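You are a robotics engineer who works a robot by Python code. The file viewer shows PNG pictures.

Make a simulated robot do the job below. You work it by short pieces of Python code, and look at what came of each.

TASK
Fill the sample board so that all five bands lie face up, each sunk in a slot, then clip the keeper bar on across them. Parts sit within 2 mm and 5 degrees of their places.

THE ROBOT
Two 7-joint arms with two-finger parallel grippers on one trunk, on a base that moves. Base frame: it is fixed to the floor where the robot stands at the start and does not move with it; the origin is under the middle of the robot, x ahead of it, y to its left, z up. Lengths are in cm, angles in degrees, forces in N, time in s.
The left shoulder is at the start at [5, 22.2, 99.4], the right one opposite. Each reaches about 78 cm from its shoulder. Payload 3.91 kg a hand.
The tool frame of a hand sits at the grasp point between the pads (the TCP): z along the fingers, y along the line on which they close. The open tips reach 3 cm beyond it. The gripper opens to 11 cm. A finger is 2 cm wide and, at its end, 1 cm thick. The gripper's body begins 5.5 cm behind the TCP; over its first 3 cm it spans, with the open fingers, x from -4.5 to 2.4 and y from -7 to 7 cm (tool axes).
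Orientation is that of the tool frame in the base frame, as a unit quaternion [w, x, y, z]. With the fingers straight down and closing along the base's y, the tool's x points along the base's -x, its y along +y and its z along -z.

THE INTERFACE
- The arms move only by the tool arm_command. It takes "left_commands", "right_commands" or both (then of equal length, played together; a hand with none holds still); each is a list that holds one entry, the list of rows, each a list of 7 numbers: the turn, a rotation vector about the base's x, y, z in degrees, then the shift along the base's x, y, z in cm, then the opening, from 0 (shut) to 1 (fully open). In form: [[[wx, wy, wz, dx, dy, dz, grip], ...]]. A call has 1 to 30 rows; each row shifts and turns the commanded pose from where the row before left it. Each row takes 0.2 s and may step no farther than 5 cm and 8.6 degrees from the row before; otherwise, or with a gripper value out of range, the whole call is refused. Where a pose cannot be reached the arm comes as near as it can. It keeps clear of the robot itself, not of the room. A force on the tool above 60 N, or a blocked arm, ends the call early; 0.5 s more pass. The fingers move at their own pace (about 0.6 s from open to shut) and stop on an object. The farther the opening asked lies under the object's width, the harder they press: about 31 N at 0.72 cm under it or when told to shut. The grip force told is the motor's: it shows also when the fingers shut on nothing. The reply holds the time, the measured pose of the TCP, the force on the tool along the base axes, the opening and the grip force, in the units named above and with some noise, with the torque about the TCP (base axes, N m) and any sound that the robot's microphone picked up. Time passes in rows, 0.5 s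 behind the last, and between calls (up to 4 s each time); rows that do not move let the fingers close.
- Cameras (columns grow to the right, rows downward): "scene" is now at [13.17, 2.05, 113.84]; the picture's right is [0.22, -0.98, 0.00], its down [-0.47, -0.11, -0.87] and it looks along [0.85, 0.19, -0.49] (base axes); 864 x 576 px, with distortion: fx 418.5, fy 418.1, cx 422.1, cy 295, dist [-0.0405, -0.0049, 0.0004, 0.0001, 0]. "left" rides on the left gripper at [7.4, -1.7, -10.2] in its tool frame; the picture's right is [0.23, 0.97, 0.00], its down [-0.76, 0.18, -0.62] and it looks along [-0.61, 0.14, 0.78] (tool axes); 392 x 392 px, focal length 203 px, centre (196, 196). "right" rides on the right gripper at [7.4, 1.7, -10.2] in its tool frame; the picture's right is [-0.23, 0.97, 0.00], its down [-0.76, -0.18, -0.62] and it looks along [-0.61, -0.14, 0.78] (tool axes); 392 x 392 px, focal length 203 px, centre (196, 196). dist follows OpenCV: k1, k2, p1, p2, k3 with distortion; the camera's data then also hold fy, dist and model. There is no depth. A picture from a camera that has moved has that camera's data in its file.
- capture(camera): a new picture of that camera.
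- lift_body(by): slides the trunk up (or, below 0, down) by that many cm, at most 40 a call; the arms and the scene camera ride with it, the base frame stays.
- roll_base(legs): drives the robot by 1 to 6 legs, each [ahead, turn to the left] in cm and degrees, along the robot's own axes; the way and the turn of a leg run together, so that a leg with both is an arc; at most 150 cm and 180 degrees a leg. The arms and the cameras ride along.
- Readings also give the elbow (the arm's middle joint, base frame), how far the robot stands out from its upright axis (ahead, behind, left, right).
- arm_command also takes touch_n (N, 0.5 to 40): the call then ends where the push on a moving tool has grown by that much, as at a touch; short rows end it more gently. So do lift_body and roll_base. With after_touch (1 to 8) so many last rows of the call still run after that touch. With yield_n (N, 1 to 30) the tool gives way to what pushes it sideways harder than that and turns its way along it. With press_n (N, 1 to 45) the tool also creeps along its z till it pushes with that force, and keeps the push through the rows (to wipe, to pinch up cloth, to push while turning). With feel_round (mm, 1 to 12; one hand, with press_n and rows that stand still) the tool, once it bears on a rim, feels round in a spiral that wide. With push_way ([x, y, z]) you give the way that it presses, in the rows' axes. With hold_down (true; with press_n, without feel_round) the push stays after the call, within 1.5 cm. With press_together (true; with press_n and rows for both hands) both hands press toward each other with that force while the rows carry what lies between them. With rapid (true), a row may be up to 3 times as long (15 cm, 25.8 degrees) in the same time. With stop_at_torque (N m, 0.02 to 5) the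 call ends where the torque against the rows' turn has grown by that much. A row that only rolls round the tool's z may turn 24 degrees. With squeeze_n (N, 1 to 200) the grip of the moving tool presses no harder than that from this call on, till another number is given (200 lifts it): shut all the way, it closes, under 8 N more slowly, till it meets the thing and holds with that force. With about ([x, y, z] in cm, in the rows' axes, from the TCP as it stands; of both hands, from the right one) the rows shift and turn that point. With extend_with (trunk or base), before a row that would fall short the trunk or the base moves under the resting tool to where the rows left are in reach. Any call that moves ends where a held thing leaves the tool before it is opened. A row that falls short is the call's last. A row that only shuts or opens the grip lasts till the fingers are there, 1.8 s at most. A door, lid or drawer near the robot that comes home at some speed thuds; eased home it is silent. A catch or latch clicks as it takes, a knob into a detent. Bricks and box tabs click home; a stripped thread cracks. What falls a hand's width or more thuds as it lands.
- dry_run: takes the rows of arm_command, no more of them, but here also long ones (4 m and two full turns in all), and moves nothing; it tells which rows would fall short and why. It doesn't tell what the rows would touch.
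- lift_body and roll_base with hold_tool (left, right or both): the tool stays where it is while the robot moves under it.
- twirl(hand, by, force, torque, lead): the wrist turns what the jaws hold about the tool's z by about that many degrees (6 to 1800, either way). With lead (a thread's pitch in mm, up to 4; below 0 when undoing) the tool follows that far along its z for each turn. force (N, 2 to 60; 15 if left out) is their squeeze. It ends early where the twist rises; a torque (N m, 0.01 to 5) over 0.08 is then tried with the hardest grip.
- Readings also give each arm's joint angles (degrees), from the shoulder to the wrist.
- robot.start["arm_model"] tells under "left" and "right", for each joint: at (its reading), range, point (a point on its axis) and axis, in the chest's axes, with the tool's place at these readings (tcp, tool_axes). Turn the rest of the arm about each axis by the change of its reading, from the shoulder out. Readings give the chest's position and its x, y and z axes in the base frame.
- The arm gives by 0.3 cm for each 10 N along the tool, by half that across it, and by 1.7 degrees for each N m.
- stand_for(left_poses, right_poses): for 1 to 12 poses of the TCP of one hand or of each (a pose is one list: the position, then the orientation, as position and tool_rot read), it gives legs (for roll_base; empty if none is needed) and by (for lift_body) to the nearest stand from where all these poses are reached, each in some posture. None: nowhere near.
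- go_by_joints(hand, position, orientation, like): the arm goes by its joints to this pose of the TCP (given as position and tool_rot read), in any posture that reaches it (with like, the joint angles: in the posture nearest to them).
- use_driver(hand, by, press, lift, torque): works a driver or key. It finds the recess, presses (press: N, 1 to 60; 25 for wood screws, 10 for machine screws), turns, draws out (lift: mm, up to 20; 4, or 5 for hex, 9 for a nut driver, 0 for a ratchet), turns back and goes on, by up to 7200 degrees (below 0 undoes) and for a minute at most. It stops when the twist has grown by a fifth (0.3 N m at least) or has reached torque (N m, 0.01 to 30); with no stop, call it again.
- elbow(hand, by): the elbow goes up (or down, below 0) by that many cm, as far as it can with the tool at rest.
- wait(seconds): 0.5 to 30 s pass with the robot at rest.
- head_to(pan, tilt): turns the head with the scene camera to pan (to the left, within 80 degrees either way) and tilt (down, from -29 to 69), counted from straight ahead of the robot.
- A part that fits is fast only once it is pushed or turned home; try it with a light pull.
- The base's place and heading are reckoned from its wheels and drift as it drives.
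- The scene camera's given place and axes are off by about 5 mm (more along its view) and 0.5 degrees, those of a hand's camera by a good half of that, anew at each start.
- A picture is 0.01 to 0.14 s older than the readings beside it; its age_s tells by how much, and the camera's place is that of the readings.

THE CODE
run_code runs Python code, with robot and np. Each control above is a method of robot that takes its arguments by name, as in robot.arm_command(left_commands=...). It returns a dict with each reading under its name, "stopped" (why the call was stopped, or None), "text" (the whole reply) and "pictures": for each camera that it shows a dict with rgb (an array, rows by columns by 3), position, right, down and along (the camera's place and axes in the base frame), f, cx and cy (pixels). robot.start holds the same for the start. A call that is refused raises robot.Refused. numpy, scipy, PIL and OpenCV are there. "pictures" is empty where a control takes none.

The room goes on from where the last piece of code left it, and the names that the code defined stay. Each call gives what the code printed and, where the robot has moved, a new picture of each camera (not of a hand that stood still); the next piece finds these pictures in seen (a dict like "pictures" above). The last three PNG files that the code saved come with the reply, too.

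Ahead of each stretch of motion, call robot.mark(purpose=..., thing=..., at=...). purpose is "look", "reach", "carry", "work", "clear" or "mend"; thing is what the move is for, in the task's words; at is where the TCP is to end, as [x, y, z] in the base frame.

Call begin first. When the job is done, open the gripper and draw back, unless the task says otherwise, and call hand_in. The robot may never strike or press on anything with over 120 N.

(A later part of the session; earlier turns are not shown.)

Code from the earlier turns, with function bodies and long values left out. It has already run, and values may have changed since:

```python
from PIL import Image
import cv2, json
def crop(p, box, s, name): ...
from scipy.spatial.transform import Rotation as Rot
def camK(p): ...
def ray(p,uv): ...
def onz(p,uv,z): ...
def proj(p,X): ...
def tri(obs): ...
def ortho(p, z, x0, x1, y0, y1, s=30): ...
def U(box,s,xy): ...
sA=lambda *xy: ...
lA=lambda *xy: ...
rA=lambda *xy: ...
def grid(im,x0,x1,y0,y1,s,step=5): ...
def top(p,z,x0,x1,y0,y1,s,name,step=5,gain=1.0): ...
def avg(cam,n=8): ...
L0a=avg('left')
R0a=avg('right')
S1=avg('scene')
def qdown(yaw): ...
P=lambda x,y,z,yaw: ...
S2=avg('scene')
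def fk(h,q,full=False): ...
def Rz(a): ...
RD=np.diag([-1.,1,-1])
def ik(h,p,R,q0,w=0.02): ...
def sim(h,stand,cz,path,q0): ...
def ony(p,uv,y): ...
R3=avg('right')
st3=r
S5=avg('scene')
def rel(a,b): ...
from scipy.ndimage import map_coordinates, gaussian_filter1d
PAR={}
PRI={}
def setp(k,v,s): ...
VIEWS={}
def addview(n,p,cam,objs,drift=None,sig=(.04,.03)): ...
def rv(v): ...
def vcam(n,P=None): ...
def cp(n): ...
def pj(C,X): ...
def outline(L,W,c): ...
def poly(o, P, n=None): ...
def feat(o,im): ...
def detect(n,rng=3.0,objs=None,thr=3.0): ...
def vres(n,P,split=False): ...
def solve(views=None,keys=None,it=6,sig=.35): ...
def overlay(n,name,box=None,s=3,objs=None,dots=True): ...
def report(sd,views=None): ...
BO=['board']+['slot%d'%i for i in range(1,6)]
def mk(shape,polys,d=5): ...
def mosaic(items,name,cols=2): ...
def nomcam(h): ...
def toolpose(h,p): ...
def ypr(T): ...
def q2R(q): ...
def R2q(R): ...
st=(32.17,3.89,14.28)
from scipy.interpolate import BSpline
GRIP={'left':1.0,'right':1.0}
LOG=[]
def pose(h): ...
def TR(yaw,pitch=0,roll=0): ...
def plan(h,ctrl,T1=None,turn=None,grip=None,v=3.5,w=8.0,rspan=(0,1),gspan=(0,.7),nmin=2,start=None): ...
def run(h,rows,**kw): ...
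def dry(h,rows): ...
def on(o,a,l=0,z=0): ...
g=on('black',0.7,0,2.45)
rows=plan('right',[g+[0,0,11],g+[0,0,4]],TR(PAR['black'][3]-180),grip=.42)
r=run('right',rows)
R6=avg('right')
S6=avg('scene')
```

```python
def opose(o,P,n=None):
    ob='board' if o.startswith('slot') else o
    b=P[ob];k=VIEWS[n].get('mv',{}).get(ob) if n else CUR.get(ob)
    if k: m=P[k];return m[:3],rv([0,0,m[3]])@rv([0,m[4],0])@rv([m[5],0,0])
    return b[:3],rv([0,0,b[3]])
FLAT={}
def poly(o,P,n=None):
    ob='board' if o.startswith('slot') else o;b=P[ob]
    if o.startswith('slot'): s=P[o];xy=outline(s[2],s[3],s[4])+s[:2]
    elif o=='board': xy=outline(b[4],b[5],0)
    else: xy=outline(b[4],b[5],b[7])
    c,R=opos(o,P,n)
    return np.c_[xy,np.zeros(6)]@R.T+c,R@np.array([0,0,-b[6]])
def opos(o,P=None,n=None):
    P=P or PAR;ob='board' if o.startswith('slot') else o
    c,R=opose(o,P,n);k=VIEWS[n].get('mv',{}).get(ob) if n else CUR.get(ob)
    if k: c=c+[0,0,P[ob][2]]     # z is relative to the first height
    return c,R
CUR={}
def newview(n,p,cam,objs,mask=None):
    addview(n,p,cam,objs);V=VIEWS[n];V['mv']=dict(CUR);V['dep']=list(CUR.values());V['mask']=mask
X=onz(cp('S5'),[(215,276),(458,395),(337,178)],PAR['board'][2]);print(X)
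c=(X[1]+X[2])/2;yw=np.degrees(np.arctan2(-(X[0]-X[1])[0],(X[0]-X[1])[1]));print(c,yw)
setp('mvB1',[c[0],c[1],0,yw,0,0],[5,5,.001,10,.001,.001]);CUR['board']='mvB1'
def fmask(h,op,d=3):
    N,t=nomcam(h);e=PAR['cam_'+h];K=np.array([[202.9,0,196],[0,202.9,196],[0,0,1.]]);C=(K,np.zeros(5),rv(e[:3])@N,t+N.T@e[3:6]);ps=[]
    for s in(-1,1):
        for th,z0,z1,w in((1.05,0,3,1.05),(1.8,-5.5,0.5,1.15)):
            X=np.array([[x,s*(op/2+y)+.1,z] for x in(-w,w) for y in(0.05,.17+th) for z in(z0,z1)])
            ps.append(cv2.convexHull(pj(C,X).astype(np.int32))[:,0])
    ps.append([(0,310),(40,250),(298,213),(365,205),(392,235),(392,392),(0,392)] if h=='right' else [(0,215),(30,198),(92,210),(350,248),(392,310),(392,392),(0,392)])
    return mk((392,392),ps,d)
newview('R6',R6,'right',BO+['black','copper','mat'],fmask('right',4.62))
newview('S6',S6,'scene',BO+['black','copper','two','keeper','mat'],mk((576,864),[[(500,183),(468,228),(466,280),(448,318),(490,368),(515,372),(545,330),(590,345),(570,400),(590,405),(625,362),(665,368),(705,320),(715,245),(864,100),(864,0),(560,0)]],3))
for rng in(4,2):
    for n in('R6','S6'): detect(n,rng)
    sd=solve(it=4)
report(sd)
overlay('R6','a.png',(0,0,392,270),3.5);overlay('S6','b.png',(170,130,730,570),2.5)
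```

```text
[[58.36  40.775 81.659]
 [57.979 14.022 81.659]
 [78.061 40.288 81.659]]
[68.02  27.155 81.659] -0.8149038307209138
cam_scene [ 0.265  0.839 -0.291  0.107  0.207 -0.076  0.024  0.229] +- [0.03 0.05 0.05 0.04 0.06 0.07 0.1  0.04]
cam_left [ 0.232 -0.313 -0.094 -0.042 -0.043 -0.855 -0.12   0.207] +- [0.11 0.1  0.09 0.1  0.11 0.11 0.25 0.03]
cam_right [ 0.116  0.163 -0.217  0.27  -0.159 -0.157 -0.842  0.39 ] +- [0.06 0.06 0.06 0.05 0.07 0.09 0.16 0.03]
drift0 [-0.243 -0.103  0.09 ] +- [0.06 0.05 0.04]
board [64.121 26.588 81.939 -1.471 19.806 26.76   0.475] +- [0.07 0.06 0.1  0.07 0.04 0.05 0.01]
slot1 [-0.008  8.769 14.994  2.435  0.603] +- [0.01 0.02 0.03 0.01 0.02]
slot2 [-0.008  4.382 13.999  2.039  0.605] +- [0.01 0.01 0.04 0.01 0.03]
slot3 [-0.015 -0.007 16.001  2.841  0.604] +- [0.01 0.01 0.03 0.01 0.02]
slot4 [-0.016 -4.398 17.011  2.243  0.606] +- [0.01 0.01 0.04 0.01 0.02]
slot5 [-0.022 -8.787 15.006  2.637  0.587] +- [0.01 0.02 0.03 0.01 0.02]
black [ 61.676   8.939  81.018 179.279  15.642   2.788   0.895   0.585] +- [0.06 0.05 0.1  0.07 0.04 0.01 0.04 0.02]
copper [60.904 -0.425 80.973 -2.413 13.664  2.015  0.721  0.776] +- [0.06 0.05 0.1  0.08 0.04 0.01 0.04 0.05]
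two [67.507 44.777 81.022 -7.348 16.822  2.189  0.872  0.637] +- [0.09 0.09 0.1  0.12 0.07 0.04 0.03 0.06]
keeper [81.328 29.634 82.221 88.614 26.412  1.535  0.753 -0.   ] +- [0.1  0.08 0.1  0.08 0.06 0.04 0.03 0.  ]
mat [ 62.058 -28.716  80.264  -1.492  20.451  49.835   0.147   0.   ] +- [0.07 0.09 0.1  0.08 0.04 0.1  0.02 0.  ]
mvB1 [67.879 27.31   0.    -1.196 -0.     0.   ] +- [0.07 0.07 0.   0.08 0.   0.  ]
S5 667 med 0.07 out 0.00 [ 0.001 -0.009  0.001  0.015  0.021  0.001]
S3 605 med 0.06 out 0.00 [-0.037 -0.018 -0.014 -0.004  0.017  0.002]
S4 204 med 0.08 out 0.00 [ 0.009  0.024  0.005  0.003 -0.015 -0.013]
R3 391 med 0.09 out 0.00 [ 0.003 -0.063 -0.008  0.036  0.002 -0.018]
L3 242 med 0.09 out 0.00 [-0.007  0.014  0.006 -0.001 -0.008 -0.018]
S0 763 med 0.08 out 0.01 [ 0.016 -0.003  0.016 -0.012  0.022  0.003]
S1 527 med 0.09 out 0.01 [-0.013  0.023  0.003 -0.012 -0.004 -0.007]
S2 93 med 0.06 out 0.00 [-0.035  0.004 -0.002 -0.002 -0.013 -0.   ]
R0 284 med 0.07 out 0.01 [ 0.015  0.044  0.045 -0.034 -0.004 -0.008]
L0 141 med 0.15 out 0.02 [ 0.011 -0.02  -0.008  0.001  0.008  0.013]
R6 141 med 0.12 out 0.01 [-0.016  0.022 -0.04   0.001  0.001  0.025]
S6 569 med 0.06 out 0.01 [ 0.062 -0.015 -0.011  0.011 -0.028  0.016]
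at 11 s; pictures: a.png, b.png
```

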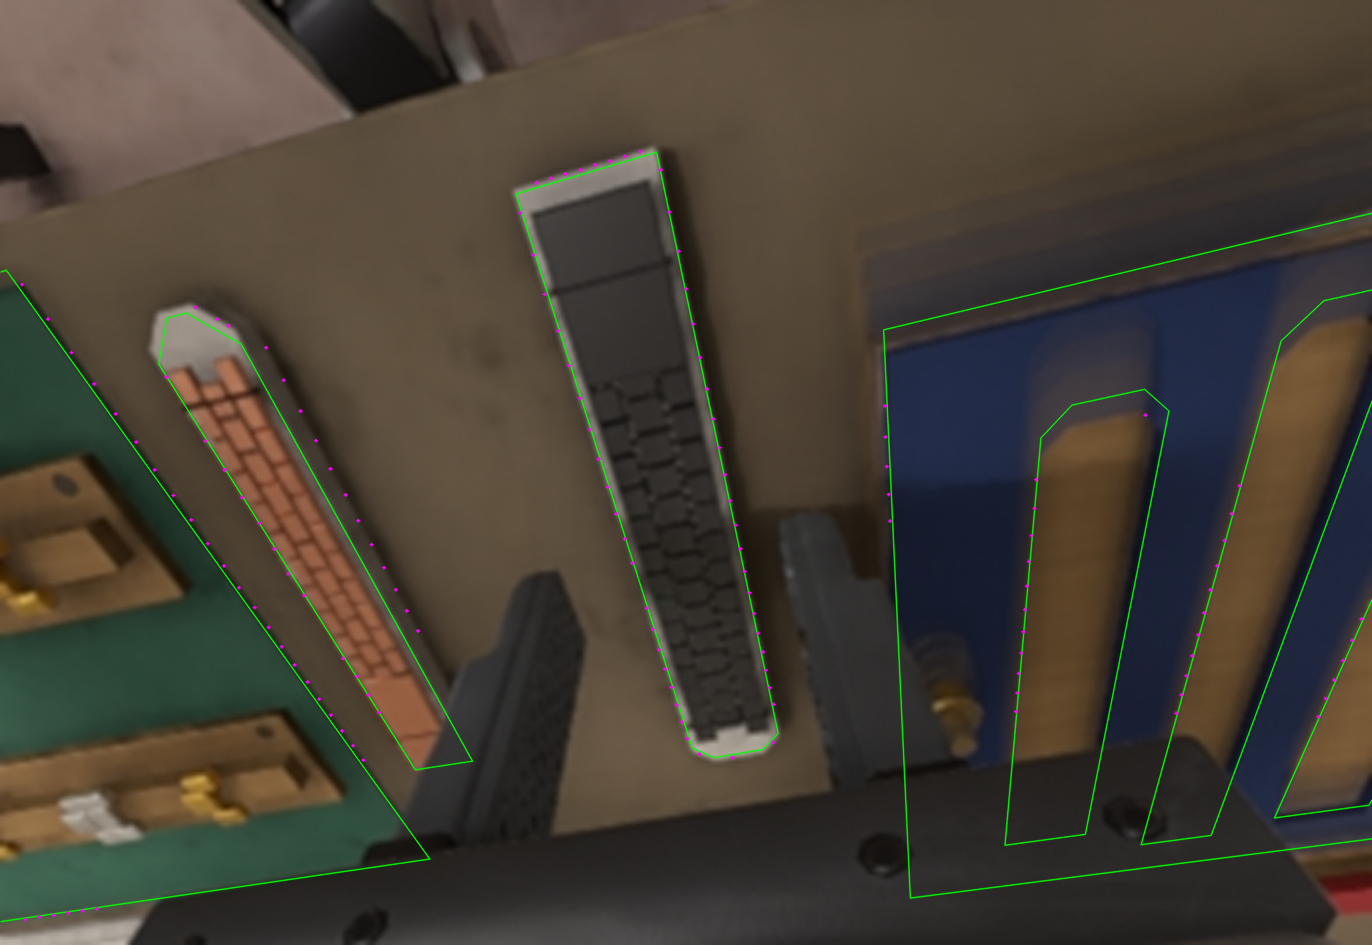

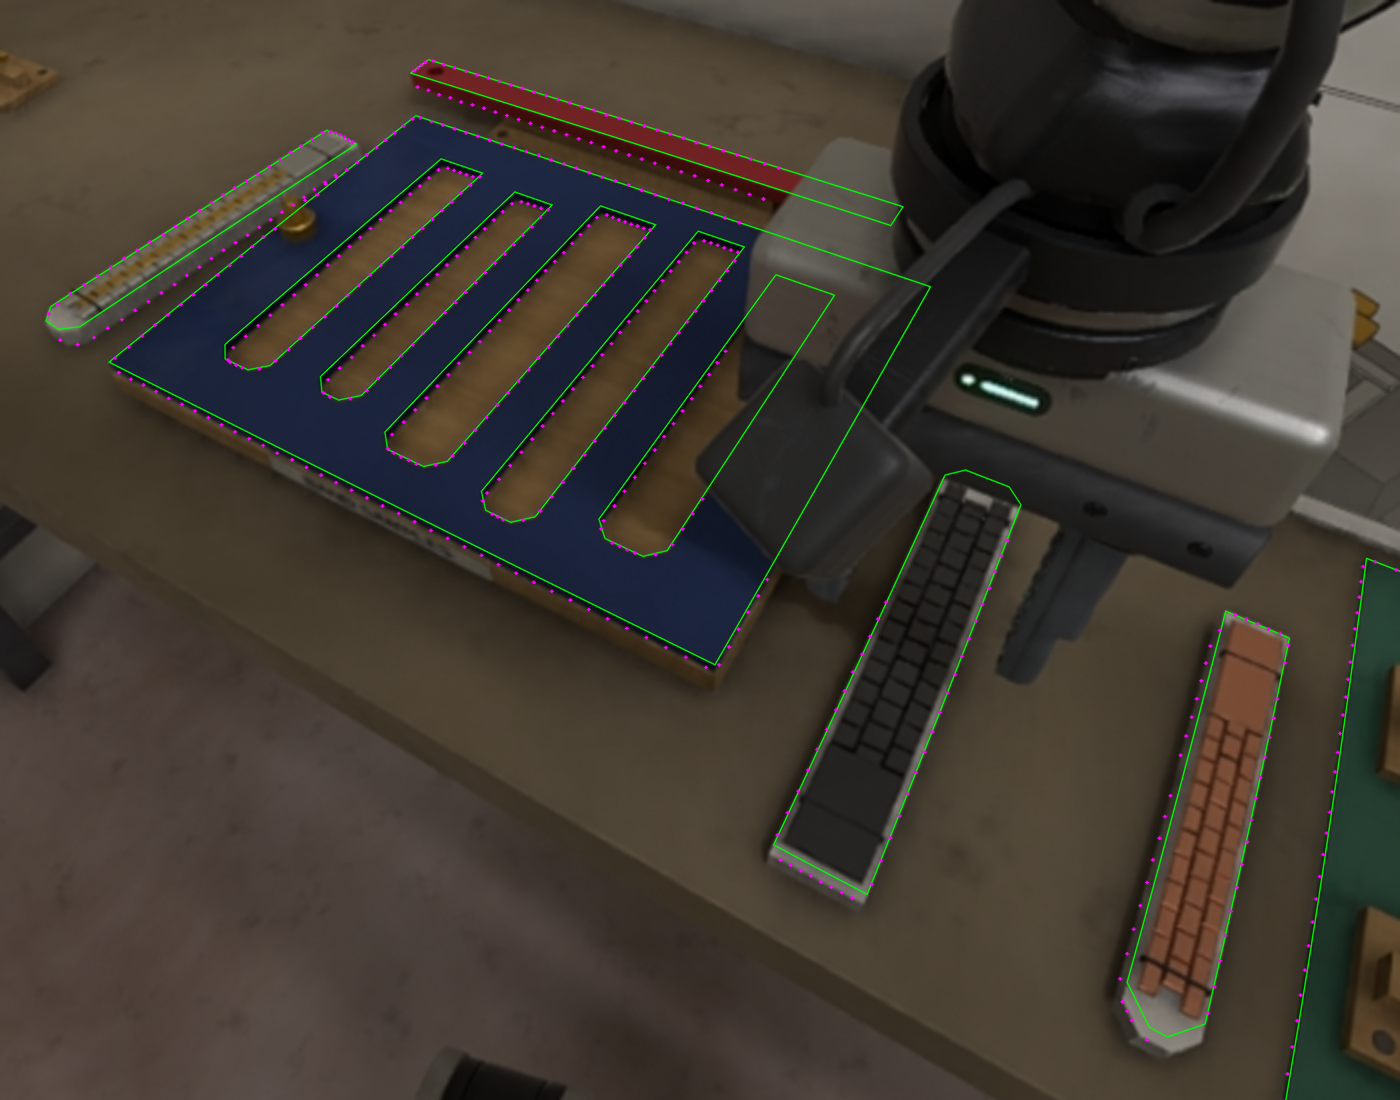

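```python
BANDS=('black','copper','two','gold','silver')
def detect(n,rng=3.0,objs=None,thr=3.0):
    V=VIEWS[n];C=vcam(n);im=V['p'].get('fl',V['p']['rgb']).astype(np.float32);H,W=im.shape[:2]
    for o in (objs or V['objs']):
        band=o in BANDS;slot=o.startswith('slot')
        T,dn=poly(o,PAR,n);F=im.min(2) if band else feat(o,im);out=[]
        M=V.get('mask');M=np.zeros((H,W),np.uint8) if M is None else M.copy()
        for oc in V.get('occ',[]):
            if oc==o or (band and oc in BANDS and opos(oc,PAR,n)[0][2]<opos(o,PAR,n)[0][2]+.3) or o=='keeper': continue
            Tc,dc=poly(oc,PAR,n);Xc=np.r_[Tc-dc*.15,Tc+dc];Xc=np.concatenate([np.linspace(Xc[i],Xc[(i+1)%12],8) for i in range(12)])
            M|=mk((H,W),[cv2.convexHull(np.round(np.clip(pj(C,Xc),-2000,2000)).astype(np.int32))[:,0]],3)
        for i in range(6):
            a,b=T[i],T[(i+1)%6];L=np.linalg.norm(b-a)
            if L<.2: continue
            no=np.cross(b-a,-dn);no/=np.linalg.norm(no)
            face=(C[3]-a)@no*(-1 if slot else 1)>0
            ts=np.array([.4,.6]) if L<1.0 else np.linspace(.3/L,1-.3/L,max(2,int(L/(.35 if L<4 else .6))))
            X=a+np.outer(ts,b-a)
            u0=pj(C,X);u1=pj(C,X+dn);tg=pj(C,X+(b-a)/L*.05)-u0;tg/=np.linalg.norm(tg,axis=1,keepdims=True)+1e-12
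            nn=np.c_[tg[:,1],-tg[:,0]];nn*=np.sign(np.sum(nn*(pj(C,X+no*.05)-u0),1))[:,None]
            sep=np.sum((u1-u0)*nn,1);strip=np.minimum(np.sum((u0-pj(C,X-no*.2-dn*.15))*nn,1),np.sum((u0-pj(C,X-no*.2))*nn,1))
            for j,t in enumerate(ts):
                if not band: todo=[(1. if face else 0.,rng,.4 if(face and not slot and o!='board') else 1.)]
                elif not face: todo=[(0,rng,1. if(strip[j]>2 or i in(2,3,4)) else .35)]
                elif sep[j]<4: todo=[(.5,rng,1. if sep[j]<1 else .25)]
                else: todo=[(0,min(rng,sep[j]/2),.35)]+([] if o in V.get('sunk',()) else [(1,min(rng,sep[j]/2),.5)])
                for lv,rg,wgt in todo:
                    uu=u0[j]+(u1[j]-u0[j])*lv;n2=nn[j];s=np.arange(-rg-2,rg+2.01,.1)
                    if not(3<uu[0]<W-4 and 3<uu[1]<H-4) or M[int(uu[1]),int(uu[0])]: continue
                    q=uu+np.outer(s,n2);pr=sum(map_coordinates(F,[q[:,1]+e*tg[j,1],q[:,0]+e*tg[j,0]],order=1,mode='nearest') for e in(-1,0,1))/3
                    g=-gaussian_filter1d(pr,5,order=1)*10;g=g[20:-20];k=g.argmax()
                    if g[k]<thr or k==0 or k==len(g)-1: continue
                    out.append([i,t,lv,*(uu+s[20+k]*n2),*n2,wgt])
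        V['obs'][o]=np.array(out).reshape(-1,8)
R6=avg('right');S6b=avg('scene')
print('change',np.abs(S6b['fl']-S6['fl'])[170:410,200:470].max())
S6=S6b;m6=VIEWS['S6']['mask']
newview('R6',R6,'right',BO+['black','copper','mat'],fmask('right',4.62))
newview('S6',S6,'scene',BO+['black','copper','two','keeper','mat'],m6)
for o,L,dx in(('black',15.85,-.1),('copper',13.85,-.15),('two',16.85,-.15)):
    b=PAR[o].copy();b[0]+=dx;b[2]=81.2;b[4]=L;b[6]=1.0;b[7]=.6;setp(o,b,[5,5,5,10,1,1,.3,.05])
for rng in(2.5,1.5):
    for n in VIEWS: detect(n,rng)
    sd=solve(it=4)
report(sd)
overlay('R6','a.png',(0,0,392,270),3.5)
```

```text
change 1.75
cam_scene [ 0.277  0.805 -0.326  0.117  0.204 -0.083  0.019  0.207] +- [0.03 0.05 0.05 0.04 0.06 0.07 0.09 0.03]
cam_left [ 0.306 -0.347 -0.142 -0.207 -0.136 -0.92  -0.154  0.201] +- [0.11 0.1  0.09 0.1  0.11 0.11 0.25 0.03]
cam_right [ 0.364  0.255 -0.232  0.266 -0.378 -0.448 -0.259  0.357] +- [0.06 0.06 0.06 0.05 0.06 0.09 0.15 0.03]
drift0 [-0.158 -0.036  0.088] +- [0.06 0.05 0.03]
board [64.073 26.508 82.021 -1.525 19.744 26.678  0.47 ] +- [0.07 0.06 0.1  0.07 0.04 0.05 0.01]
slot1 [-0.007  8.743 14.954  2.432  0.606] +- [0.01 0.02 0.03 0.01 0.02]
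slot2 [-0.008  4.366 13.954  2.037  0.603] +- [0.01 0.01 0.03 0.01 0.02]
slot3 [-0.014 -0.009 15.958  2.837  0.609] +- [0.01 0.   0.03 0.01 0.02]
slot4 [-0.014 -4.387 16.962  2.24   0.607] +- [0.01 0.01 0.04 0.01 0.02]
slot5 [-0.019 -8.761 14.963  2.636  0.601] +- [0.01 0.02 0.03 0.01 0.01]
black [ 61.5     8.913  81.07  179.235  15.885   2.782   0.798   0.59 ] +- [0.06 0.05 0.1  0.07 0.03 0.01 0.02 0.02]
copper [60.69  -0.425 81.056 -2.448 13.93   1.996  0.768  0.596] +- [0.06 0.05 0.1  0.08 0.04 0.01 0.02 0.02]
two [67.535 44.819 81.118 -7.408 16.677  1.812  1.166  0.569] +- [0.09 0.09 0.1  0.12 0.07 0.03 0.02 0.04]
keeper [81.268 29.55  82.28  88.579 26.355  1.534  0.749 -0.   ] +- [0.1  0.08 0.1  0.08 0.06 0.04 0.03 0.  ]
mat [ 61.97  -28.64   80.349  -1.542  20.399  49.703   0.137  -0.   ] +- [0.07 0.08 0.1  0.07 0.04 0.1  0.02 0.  ]
mvB1 [67.822 27.235  0.    -1.254 -0.     0.   ] +- [0.07 0.06 0.   0.07 0.   0.  ]
S5 799 med 0.05 out 0.00 [-0.004 -0.012 -0.     0.012  0.023  0.006]
S3 743 med 0.05 out 0.00 [-0.041 -0.001 -0.023 -0.002  0.012  0.002]
S4 227 med 0.04 out 0.00 [ 0.01   0.032  0.009 -0.003 -0.009 -0.009]
R3 449 med 0.06 out 0.00 [ 0.008 -0.085 -0.016  0.036  0.025 -0.037]
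L3 271 med 0.08 out 0.00 [-0.003  0.009  0.009  0.003 -0.004 -0.013]
S0 895 med 0.07 out 0.00 [ 0.017 -0.017  0.028 -0.002  0.024 -0.001]
S1 621 med 0.08 out 0.00 [-0.02   0.018  0.009 -0.011 -0.006 -0.004]
S2 129 med 0.03 out 0.00 [-0.026 -0.002 -0.006 -0.001 -0.006 -0.007]
R0 337 med 0.05 out 0.01 [-0.003  0.027  0.026 -0.008 -0.013  0.012]
L0 184 med 0.15 out 0.00 [ 0.008 -0.015 -0.011 -0.005  0.003  0.008]
R6 230 med 0.07 out 0.00 [ 0.002  0.063 -0.015 -0.025 -0.015  0.022]
S6 679 med 0.08 out 0.00 [ 0.066 -0.013 -0.018  0.006 -0.037  0.013]
at 11 s; pictures: a.png
```

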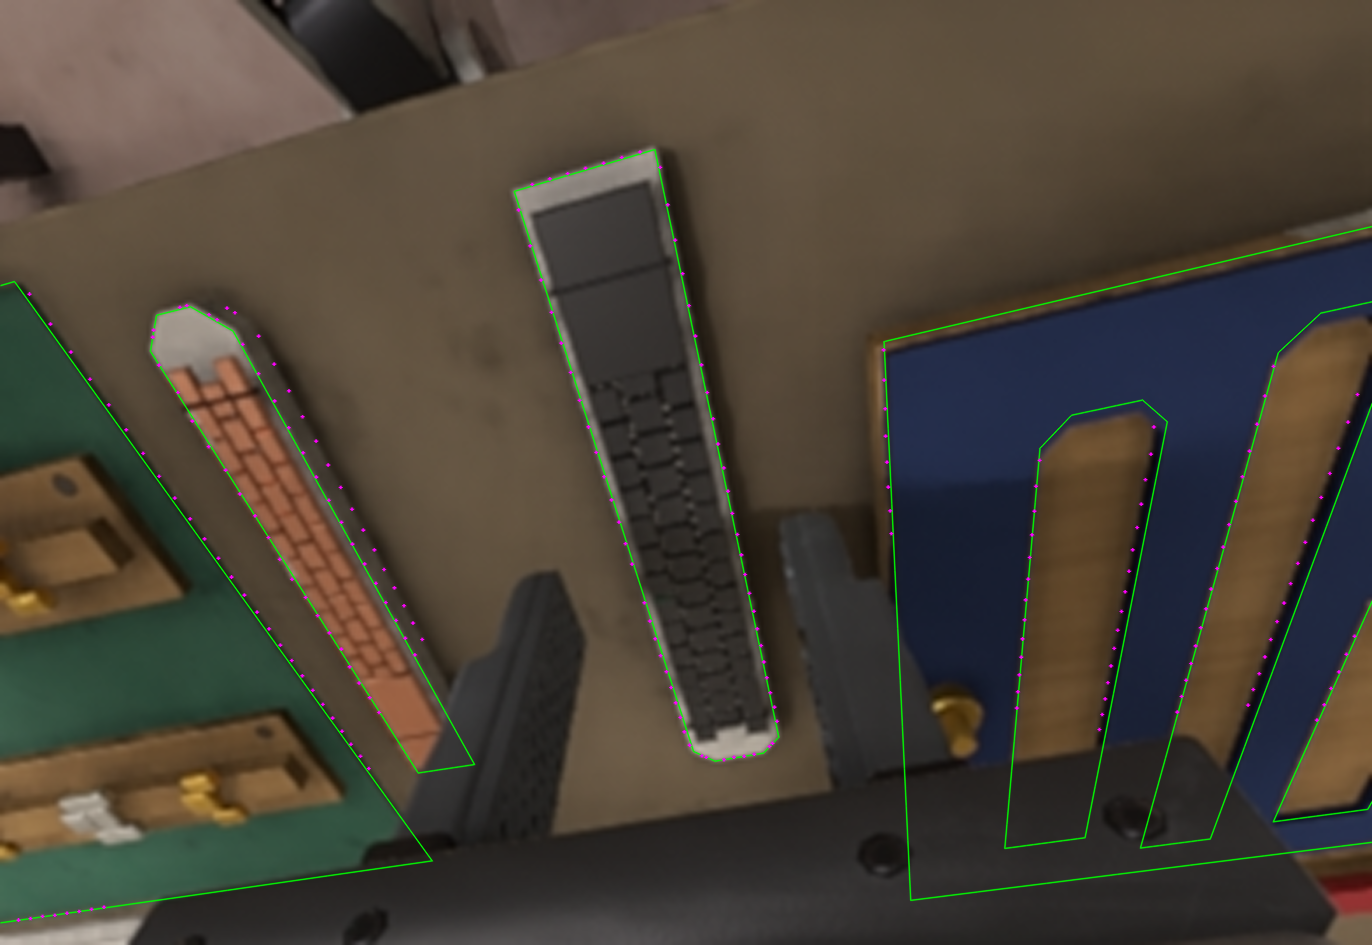

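```python
b=PAR['two'].copy();b[1]=44.68;b[2]=81.06;setp('two',np.r_[b[:4],17.0,2.2,.8,.6],[5,5,5,10,.1,.01,.02,.02])
for rng in(5,3,1.5):
    for n in VIEWS: detect(n,rng if n=='R6' else 1.5)
    sd=solve(it=6)
report(sd)
overlay('R6','a.png',(0,0,392,270),3.5)
for n in('R6','S6'):
    print(n,{o:np.round([np.median(r[VIEWS[n]['obs'][o][:,0]==i]) if (VIEWS[n]['obs'][o][:,0]==i).any() else np.nan for i in range(6)],2).tolist() for o,r in vres(n,PAR,True).items()})
```

```text
cam_scene [ 0.276  0.804 -0.329  0.117  0.202 -0.085  0.018  0.252] +- [0.03 0.05 0.05 0.04 0.06 0.07 0.09 0.03]
cam_left [ 0.268 -0.309 -0.145 -0.191 -0.109 -0.921 -0.067  0.215] +- [0.11 0.1  0.09 0.09 0.11 0.11 0.24 0.03]
cam_right [ 0.37   0.256 -0.232  0.264 -0.382 -0.458 -0.246  0.387] +- [0.06 0.06 0.06 0.05 0.06 0.09 0.15 0.03]
drift0 [-0.151 -0.037  0.089] +- [0.06 0.05 0.03]
board [64.075 26.507 82.031 -1.527 19.748 26.681  0.478] +- [0.06 0.06 0.1  0.07 0.04 0.05 0.01]
slot1 [-0.007  8.744 14.95   2.429  0.604] +- [0.01 0.02 0.03 0.01 0.02]
slot2 [-0.008  4.367 13.951  2.034  0.604] +- [0.01 0.01 0.03 0.01 0.02]
slot3 [-0.015 -0.009 15.955  2.832  0.611] +- [0.01 0.   0.03 0.01 0.02]
slot4 [-0.015 -4.386 16.955  2.236  0.603] +- [0.01 0.01 0.03 0.01 0.02]
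slot5 [-0.02  -8.76  14.957  2.632  0.6  ] +- [0.01 0.02 0.03 0.01 0.01]
black [ 61.492   8.913  81.082 179.229  15.884   2.773   0.787   0.588] +- [0.06 0.05 0.1  0.07 0.03 0.01 0.03 0.02]
copper [60.685 -0.425 81.067 -2.453 13.92   1.984  0.768  0.592] +- [0.05 0.05 0.1  0.08 0.04 0.01 0.02 0.02]
two [67.506 44.629 81.061 -7.406 16.859  2.208  0.801  0.6  ] +- [0.08 0.09 0.1  0.12 0.05 0.01 0.01 0.02]
keeper [81.267 29.546 82.287 88.57  26.352  1.533  0.749 -0.   ] +- [0.09 0.08 0.1  0.08 0.06 0.04 0.03 0.  ]
mat [ 61.967 -28.635  80.356  -1.545  20.396  49.693   0.136  -0.   ] +- [0.07 0.08 0.1  0.07 0.04 0.1  0.02 0.  ]
mvB1 [67.825 27.232  0.    -1.258 -0.     0.   ] +- [0.07 0.06 0.   0.07 0.   0.  ]
S5 776 med 0.05 out 0.00 [-0.003 -0.018 -0.001  0.009  0.021  0.007]
S3 740 med 0.05 out 0.00 [-0.042  0.001 -0.023  0.     0.013 -0.   ]
S4 228 med 0.04 out 0.00 [ 0.01   0.032  0.007 -0.003 -0.009 -0.008]
R3 447 med 0.08 out 0.00 [ 0.009 -0.083 -0.021  0.036  0.027 -0.036]
L3 290 med 0.08 out 0.00 [-0.001  0.007  0.007  0.003 -0.004 -0.018]
S0 901 med 0.05 out 0.00 [ 0.017 -0.014  0.028 -0.001  0.025 -0.003]
S1 611 med 0.05 out 0.00 [-0.017  0.02   0.009 -0.01  -0.007 -0.005]
S2 128 med 0.04 out 0.00 [-0.026 -0.    -0.006 -0.002 -0.006 -0.007]
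R0 333 med 0.04 out 0.01 [-0.005  0.026  0.023 -0.008 -0.014  0.012]
L0 184 med 0.11 out 0.00 [ 0.005 -0.012 -0.009 -0.005  0.003  0.013]
R6 232 med 0.09 out 0.02 [ 0.003  0.062 -0.006 -0.026 -0.017  0.021]
S6 664 med 0.06 out 0.00 [ 0.063 -0.015 -0.016  0.007 -0.036  0.015]
R6 {'board': [nan, nan, nan, nan, nan, 0.21], 'slot3': [nan, nan, nan, nan, nan, -0.2], 'slot4': [nan, 0.01, nan, nan, 1.72, 0.01], 'slot5': [nan, -0.21, nan, nan, 1.98, 0.2], 'black': [0.04, -0.06, 0.36, 0.55, 0.52, 0.2], 'copper': [nan, -0.03, -0.08, 0.12, 0.24, 0.06], 'mat': [0.02, 0.01, nan, nan, nan, nan]}
S6 {'board': [-0.26, -0.05, nan, -0.05, nan, -0.37], 'slot1': [-0.05, -0.05, -0.04, -0.15, -0.2, 0.05], 'slot2': [-0.06, -0.05, -0.04, -0.08, -0.15, -0.05], 'slot3': [-0.06, -0.05, 0.07, -0.14, -0.15, -0.05], 'slot4': [-0.12, 0.05, 0.44, 0.04, -0.13, -0.06], 'slot5': [nan, 0.16, -0.0, 0.02, -0.23, -0.26], 'black': [nan, 0.07, nan, nan, nan, -0.11], 'copper': [-0.01, 0.34, 0.01, 0.01, 0.09, 0.04], 'two': [0.04, -0.09, 0.2, 0.25, -0.07, -0.07], 'keeper': [0.04, -0.0, nan, nan, nan, 0.1], 'mat': [-0.0, -0.02, nan, nan, nan, nan]}
at 11 s; pictures: a.png
```

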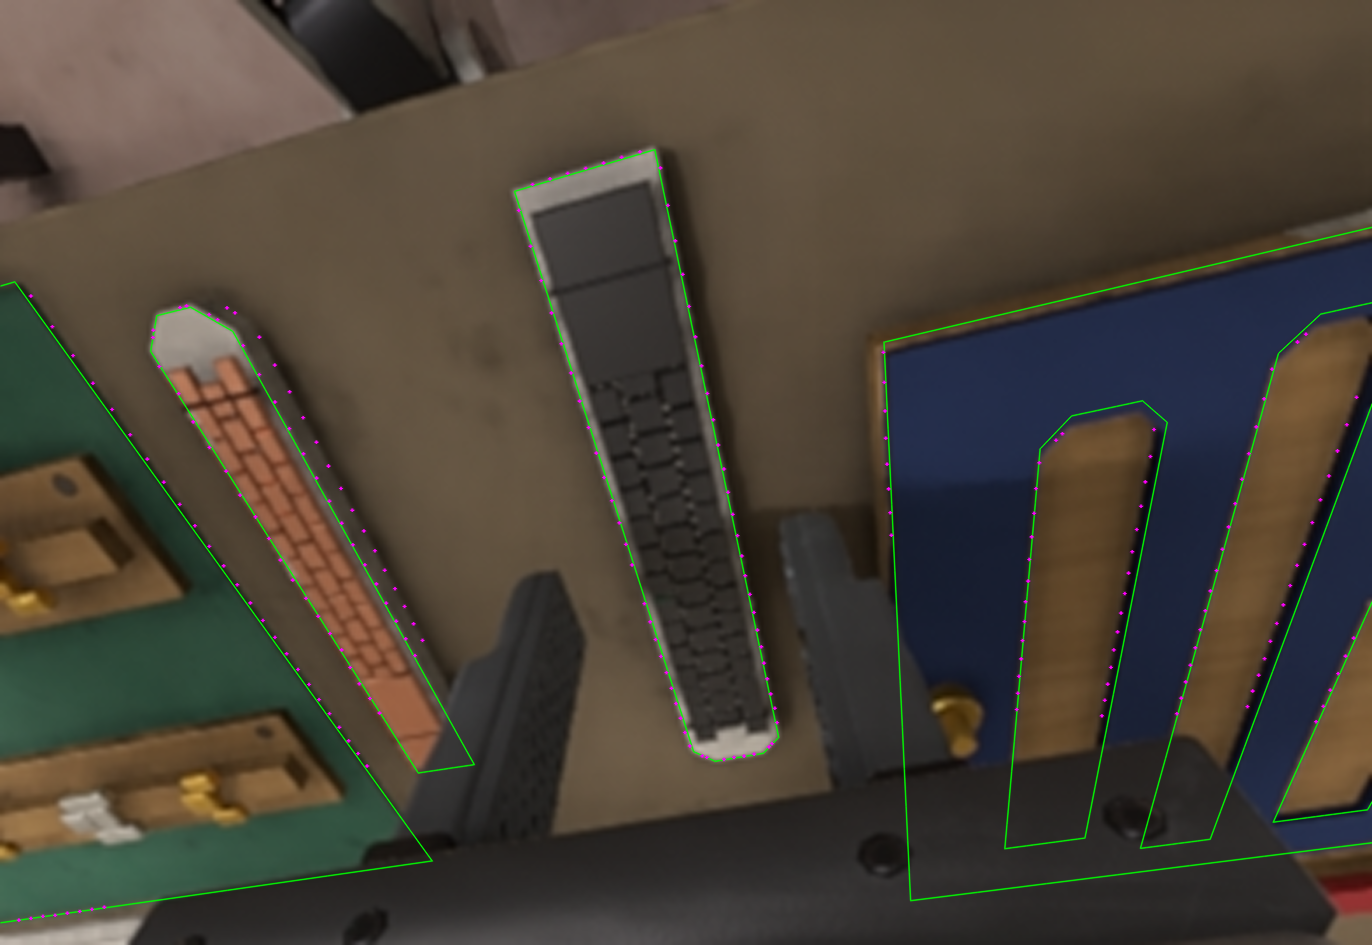

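```python
import inspect
def solve(views=None,keys=None,it=6,sig=.35,c=.5):
    views=views or list(VIEWS); keys=keys or [k for k in PAR if not k.startswith('v_') or k[2:] in views]
    off={};N=0
    for k in keys: off[k]=N;N+=len(PAR[k])
    for _ in range(it):
        Hh=np.zeros((N,N));g=np.zeros(N)
        for k in keys:
            sl=slice(off[k],off[k]+len(PAR[k]));m,s=PRI[k];Hh[sl,sl]+=np.diag(1/s**2);g[sl]+=(PAR[k]-m)/s**2
        for n in views:
            V=VIEWS[n];r=vres(n,PAR)
            if not len(r): continue
            w=1/(1+(r/c)**2)/sig**2
            ks=[k for k in keys if k in V['obs'] or k in('board','v_'+n,'cam_'+V['cam'],V['drift']) or k in V.get('dep',())]
            idx=[];J=[]
            for k in ks:
                for j in range(len(PAR[k])):
                    Q=dict(PAR);Q[k]=PAR[k].copy();Q[k][j]+=1e-4;J.append((vres(n,Q)-r)/1e-4);idx.append(off[k]+j)
            if not J: continue
            J=np.array(J).T;Hh[np.ix_(idx,idx)]+=J.T@(J*w[:,None]);g[idx]+=J.T@(w*r)
        d=-np.linalg.solve(Hh,g)
        for k in keys: PAR[k]=PAR[k]+d[off[k]:off[k]+len(PAR[k])]
    sd=np.sqrt(np.diag(np.linalg.inv(Hh)))
    return {k:sd[off[k]:off[k]+len(PAR[k])] for k in keys}
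def eres(n):
    print(n,{o:np.round([np.median(r[VIEWS[n]['obs'][o][:,0]==i]) if (VIEWS[n]['obs'][o][:,0]==i).any() else np.nan for i in range(6)],2).tolist() for o,r in vres(n,PAR,True).items() if o in VIEWS[n]['obs']})
setp('v_R6',[0]*6,[.25]*3+[.15]*3);setp('v_R3',[0]*6,[.1]*3+[.05]*3)
for rng,c in((5,3),(2,1),(1.5,.5)):
    for n in VIEWS: detect(n,rng if n=='R6' else 1.5)
    sd=solve(it=4,c=c)
report(sd);eres('R6');eres('S6');eres('R3')
overlay('R6','a.png',(0,0,392,270),3.5)
print(LOG[-1][1],LOG[-1][3],ypr(LOG[-1][2]),ypr(q2R(LOG[-1][4])))
def fkw(h,r):
    p,T=fk(h,r[h+'_joint angles']);A=np.array(r['chest axes']).T;return A@p+r['chest position'],A@T
for rr in(st3,r): p,T=fkw('right',rr);print(p,ypr(T))
```

```text
cam_scene [ 0.251  0.805 -0.319  0.124  0.221 -0.081  0.091  0.24 ] +- [0.03 0.05 0.06 0.04 0.06 0.07 0.09 0.03]
cam_left [ 0.3   -0.332 -0.141 -0.102 -0.064 -0.902 -0.039  0.216] +- [0.11 0.1  0.09 0.13 0.13 0.12 0.24 0.03]
cam_right [ 0.465  0.247 -0.201  0.266 -0.398 -0.544  0.107  0.397] +- [0.08 0.07 0.07 0.06 0.1  0.12 0.2  0.03]
drift0 [-0.255 -0.056  0.088] +- [0.11 0.05 0.04]
board [64.148 26.566 81.92  -1.512 19.816 26.763  0.475] +- [0.11 0.09 0.14 0.07 0.07 0.09 0.01]
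slot1 [-0.008  8.771 14.997  2.435  0.607] +- [0.01 0.03 0.05 0.01 0.02]
slot2 [-0.009  4.38  13.996  2.038  0.606] +- [0.01 0.02 0.05 0.01 0.02]
slot3 [-0.018 -0.009 16.008  2.84   0.612] +- [0.01 0.   0.06 0.01 0.02]
slot4 [-0.019 -4.4   17.013  2.242  0.603] +- [0.01 0.02 0.06 0.01 0.02]
slot5 [-0.022 -8.786 15.008  2.638  0.602] +- [0.01 0.03 0.05 0.01 0.01]
black [ 61.477   8.915  81.009 179.254  16.038   2.781   0.723   0.592] +- [0.09 0.05 0.15 0.08 0.06 0.01 0.03 0.02]
copper [60.726 -0.444 80.987 -2.442 13.977  1.989  0.774  0.601] +- [0.09 0.05 0.15 0.08 0.05 0.01 0.02 0.02]
two [67.601 44.748 80.941 -7.389 16.914  2.211  0.806  0.597] +- [0.13 0.15 0.15 0.12 0.07 0.01 0.01 0.02]
keeper [81.411 29.62  82.175 88.563 26.432  1.542  0.75  -0.   ] +- [0.17 0.11 0.14 0.09 0.1  0.04 0.03 0.  ]
mat [ 62.045 -28.736  80.248  -1.53   20.465  49.835   0.136  -0.   ] +- [0.1  0.13 0.15 0.08 0.07 0.18 0.02 0.  ]
mvB1 [67.952 27.279  0.    -1.21  -0.     0.   ] +- [0.12 0.09 0.   0.08 0.   0.  ]
S5 789 med 0.06 out 0.00 [-0.002 -0.023  0.007 -0.     0.023 -0.006]
S3 744 med 0.06 out 0.00 [-0.041 -0.012 -0.018 -0.014  0.02  -0.002]
S4 231 med 0.04 out 0.00 [ 0.006  0.036  0.    -0.    -0.012 -0.014]
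R3 452 med 0.09 out 0.00 [ 0.026 -0.106 -0.052  0.025  0.033 -0.042]
L3 292 med 0.08 out 0.00 [ 0.001  0.005  0.009  0.005 -0.002 -0.019]
S0 911 med 0.06 out 0.00 [ 0.02  -0.008  0.034 -0.002  0.029 -0.008]
S1 619 med 0.06 out 0.00 [-0.025  0.029  0.006 -0.01  -0.004  0.002]
S2 130 med 0.03 out 0.00 [-0.024 -0.004  0.001 -0.002 -0.006 -0.006]
R0 338 med 0.07 out 0.01 [ 0.001  0.022  0.001 -0.004 -0.008  0.01 ]
L0 185 med 0.12 out 0.00 [ 0.005 -0.011 -0.011 -0.006  0.002  0.014]
R6 251 med 0.12 out 0.04 [ 0.112 -0.041  0.162 -0.065 -0.198  0.045]
S6 677 med 0.06 out 0.01 [ 0.068 -0.013 -0.032  0.029 -0.05   0.035]
R6 {'board': [nan, nan, nan, 0.3, nan, 0.17], 'slot3': [nan, nan, nan, nan, nan, -0.16], 'slot4': [nan, 0.08, nan, -0.04, -0.42, -0.03], 'slot5': [nan, -0.21, 0.22, 0.16, -0.02, 0.31], 'black': [-0.19, 0.01, 1.29, 1.47, 1.2, 0.19], 'copper': [nan, -0.07, -0.37, -1.13, -0.59, 0.16], 'mat': [-0.05, -0.01, nan, nan, nan, nan]}
S6 {'board': [-0.17, -0.11, nan, -0.08, nan, -0.23], 'slot1': [0.02, 0.01, -0.07, -0.17, -0.16, -0.0], 'slot2': [-0.09, -0.01, -0.09, -0.06, -0.14, -0.06], 'slot3': [0.01, -0.04, -0.0, -0.15, -0.14, -0.03], 'slot4': [-0.0, 0.01, 0.32, -0.08, -0.12, -0.05], 'slot5': [nan, 0.11, -0.2, -0.15, -0.31, -0.16], 'black': [0.06, 0.03, nan, nan, nan, -0.05], 'copper': [-0.07, 0.35, 0.18, 0.29, 0.69, 0.05], 'two': [-0.02, -0.05, 0.44, 0.32, -0.01, -0.09], 'keeper': [0.09, 0.03, nan, nan, nan, 0.02], 'mat': [-0.07, -0.04, nan, nan, nan, nan]}
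R3 {'board': [-0.1, -0.1, nan, nan, nan, 0.11], 'slot1': [0.08, -0.01, nan, nan, nan, -0.0], 'slot2': [0.18, -0.0, nan, nan, nan, -0.01], 'slot3': [0.09, 0.09, nan, nan, nan, 0.0], 'slot4': [0.09, 0.09, nan, nan, nan, 0.0], 'slot5': [0.08, 0.19, nan, nan, nan, 0.11], 'black': [nan, -0.03, -0.26, -0.38, -0.23, -0.01], 'copper': [0.02, 0.05, nan, nan, nan, 0.04], 'keeper': [-0.01, 0.0, nan, -0.06, nan, 0.01], 'mat': [0.01, 0.04, nan, nan, nan, nan]}
[61.139  8.97  87.316] [61.1, 9.15, 87.18] [-0.484 -0.189 -0.042] [-0.688 -0.114  0.115]
[ 72.121   9.215 106.519] [14.271 -0.011  0.016]
[61.14   8.95  87.302] [-0.66  -0.183 -0.047]
at 11 s; pictures: a.png
```

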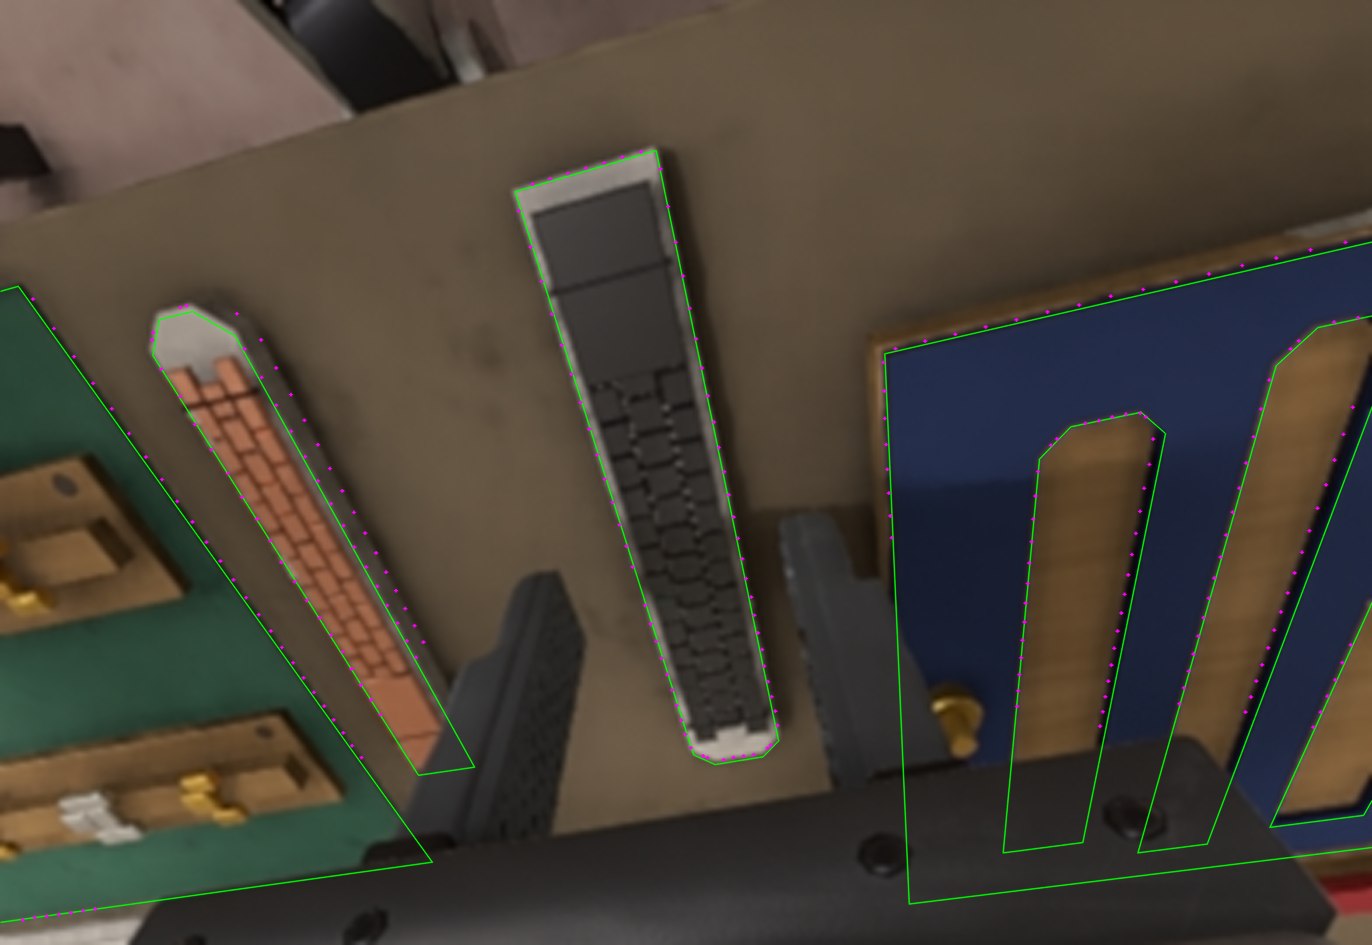

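```python
setp('mvB1',PAR['mvB1'],[5,5,.5,10,2,2])
for rng,c in((2.5,3),(2,1),(1.5,.5)):
    for n in VIEWS: detect(n,rng if n=='R6' else 1.5)
    sd=solve(it=4,c=c)
report(sd);eres('R6');eres('S6');eres('R3');eres('S5');eres('S3')
overlay('S6','a.png',(190,160,560,500),3.5)
mosaic([(S5,(400,400,480,460),9),(S6,(415,355,495,415),9),(S5,(175,275,255,335),9),(S6,(195,250,275,310),9)],'b.png')
```

```text
cam_scene [ 0.224  0.799 -0.326  0.118  0.218 -0.102  0.09   0.243] +- [0.03 0.05 0.06 0.04 0.06 0.07 0.09 0.03]
cam_left [ 0.313 -0.323 -0.134 -0.1   -0.05  -0.921 -0.056  0.217] +- [0.11 0.1  0.09 0.13 0.13 0.12 0.24 0.03]
cam_right [ 0.472  0.252 -0.211  0.267 -0.386 -0.557  0.07   0.397] +- [0.08 0.07 0.07 0.06 0.1  0.12 0.21 0.03]
drift0 [-0.243 -0.047  0.081] +- [0.11 0.05 0.04]
board [64.159 26.568 81.956 -1.523 19.816 26.761  0.477] +- [0.11 0.09 0.14 0.07 0.07 0.09 0.01]
slot1 [-0.008  8.771 14.998  2.434  0.606] +- [0.01 0.03 0.05 0.01 0.02]
slot2 [-0.008  4.38  13.999  2.038  0.606] +- [0.01 0.02 0.05 0.01 0.02]
slot3 [-0.017 -0.009 16.009  2.84   0.612] +- [0.01 0.   0.06 0.01 0.02]
slot4 [-0.018 -4.399 17.013  2.241  0.602] +- [0.01 0.02 0.06 0.01 0.02]
slot5 [-0.021 -8.785 15.005  2.638  0.6  ] +- [0.01 0.03 0.05 0.01 0.01]
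black [ 61.481   8.918  81.044 179.249  16.04    2.78    0.721   0.59 ] +- [0.09 0.05 0.15 0.08 0.06 0.01 0.03 0.02]
copper [60.73  -0.438 81.02  -2.461 13.977  1.989  0.775  0.602] +- [0.09 0.05 0.15 0.08 0.05 0.01 0.02 0.02]
two [67.611 44.749 80.983 -7.363 16.917  2.21   0.805  0.598] +- [0.13 0.15 0.15 0.12 0.07 0.01 0.01 0.02]
keeper [81.424 29.625 82.217 88.519 26.446  1.543  0.75  -0.   ] +- [0.17 0.11 0.14 0.09 0.1  0.04 0.03 0.  ]
mat [ 62.039 -28.726  80.286  -1.548  20.463  49.827   0.142  -0.   ] +- [0.1  0.13 0.15 0.08 0.07 0.18 0.02 0.  ]
mvB1 [67.961 27.295 -0.013 -1.202 -0.16   0.102] +- [0.12 0.09 0.02 0.08 0.05 0.05]
S5 788 med 0.05 out 0.00 [ 0.002 -0.023  0.008  0.003  0.011 -0.002]
S3 744 med 0.05 out 0.00 [-0.032 -0.014 -0.02  -0.012  0.01  -0.001]
S4 231 med 0.05 out 0.00 [ 0.01   0.035 -0.015 -0.002 -0.015 -0.015]
R3 452 med 0.09 out 0.00 [ 0.038 -0.105 -0.061  0.023  0.036 -0.045]
L3 292 med 0.08 out 0.00 [ 0.005  0.004  0.01   0.005  0.    -0.018]
S0 911 med 0.05 out 0.00 [ 0.027 -0.009  0.038 -0.001  0.024 -0.004]
S1 619 med 0.06 out 0.00 [-0.012  0.031 -0.001 -0.009 -0.004  0.001]
S2 130 med 0.03 out 0.00 [-0.017 -0.002 -0.    -0.003 -0.002 -0.003]
R0 338 med 0.08 out 0.01 [-0.001  0.023  0.002 -0.003 -0.009  0.011]
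L0 185 med 0.12 out 0.00 [ 0.    -0.01  -0.012 -0.006 -0.001  0.013]
R6 252 med 0.12 out 0.04 [ 0.143 -0.055  0.172 -0.065 -0.205  0.042]
S6 677 med 0.07 out 0.00 [ 0.024 -0.012 -0.013  0.024 -0.023  0.024]
R6 {'board': [nan, nan, nan, 0.33, nan, 0.08], 'slot3': [nan, nan, nan, nan, nan, -0.16], 'slot4': [nan, 0.08, nan, -0.07, -0.33, -0.03], 'slot5': [nan, -0.2, 0.21, 0.2, 0.07, 0.32], 'black': [-0.2, 0.02, 1.3, 1.52, 1.2, 0.19], 'copper': [nan, -0.08, -0.38, -1.13, -0.6, 0.16], 'mat': [-0.03, -0.02, nan, nan, nan, nan]}
S6 {'board': [-0.15, -0.06, nan, -0.06, nan, -0.25], 'slot1': [0.14, 0.02, -0.12, -0.15, -0.1, -0.02], 'slot2': [0.05, -0.02, -0.12, -0.04, -0.12, -0.12], 'slot3': [0.05, -0.05, 0.01, -0.14, -0.09, -0.0], 'slot4': [-0.05, 0.02, 0.2, 0.03, -0.02, -0.05], 'slot5': [nan, 0.07, -0.17, -0.04, -0.25, -0.16], 'black': [0.04, 0.04, nan, nan, nan, -0.03], 'copper': [-0.06, 0.35, 0.12, 0.23, 0.49, 0.05], 'two': [-0.02, -0.09, 0.32, 0.29, -0.06, -0.08], 'keeper': [-0.01, 0.03, nan, nan, nan, 0.01], 'mat': [-0.07, -0.03, nan, nan, nan, nan]}
R3 {'board': [-0.11, -0.09, nan, nan, nan, 0.1], 'slot1': [0.07, 0.0, nan, nan, nan, -0.01], 'slot2': [0.18, 0.0, nan, nan, nan, -0.0], 'slot3': [0.08, 0.1, nan, nan, nan, -0.0], 'slot4': [0.09, 0.09, nan, nan, nan, 0.0], 'slot5': [0.08, 0.19, nan, nan, nan, 0.11], 'black': [nan, -0.03, -0.3, -0.37, -0.31, -0.0], 'copper': [-0.01, 0.05, nan, nan, nan, 0.04], 'keeper': [0.01, 0.0, nan, -0.05, nan, -0.01], 'mat': [0.01, 0.04, nan, nan, nan, nan]}
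S5 {'board': [0.05, 0.05, nan, -0.01, nan, 0.04], 'slot1': [-0.11, 0.04, -0.05, 0.13, -0.09, -0.05], 'slot2': [-0.05, -0.05, 0.2, 0.09, -0.16, 0.05], 'slot3': [-0.05, -0.05, 0.11, 0.13, -0.09, 0.04], 'slot4': [-0.05, -0.05, 0.08, 0.03, -0.12, 0.04], 'slot5': [-0.05, -0.05, 0.22, -0.05, -0.17, -0.05], 'black': [-0.07, 0.04, 0.05, 0.0, 0.05, -0.05], 'copper': [0.01, 0.37, 0.03, 0.06, -0.0, -0.05], 'two': [0.05, -0.09, 0.15, 0.17, -0.12, -0.02], 'keeper': [-0.09, 0.0, nan, 0.04, nan, -0.01], 'mat': [0.08, 0.0, nan, nan, nan, nan]}
S3 {'board': [0.05, -0.04, nan, 0.04, nan, -0.06], 'slot1': [0.04, 0.05, 0.17, 0.04, 0.01, 0.04], 'slot2': [-0.05, 0.05, 0.27, -0.15, -0.21, 0.04], 'slot3': [-0.0, -0.05, 0.02, -0.02, -0.14, 0.04], 'slot4': [-0.0, -0.05, 0.19, 0.04, -0.22, 0.04], 'slot5': [-0.05, -0.05, -0.07, -0.14, -0.22, -0.05], 'black': [0.53, 0.04, -0.03, 0.01, 0.15, -0.05], 'copper': [0.01, 0.36, -0.01, 0.03, -0.06, -0.05], 'two': [nan, -0.19, -0.03, 0.28, -0.23, -0.03], 'keeper': [nan, -0.04, nan, -0.04, nan, -0.11], 'mat': [0.07, -0.0, nan, 0.05, nan, nan]}
at 11 s; pictures: a.png, b.png
```

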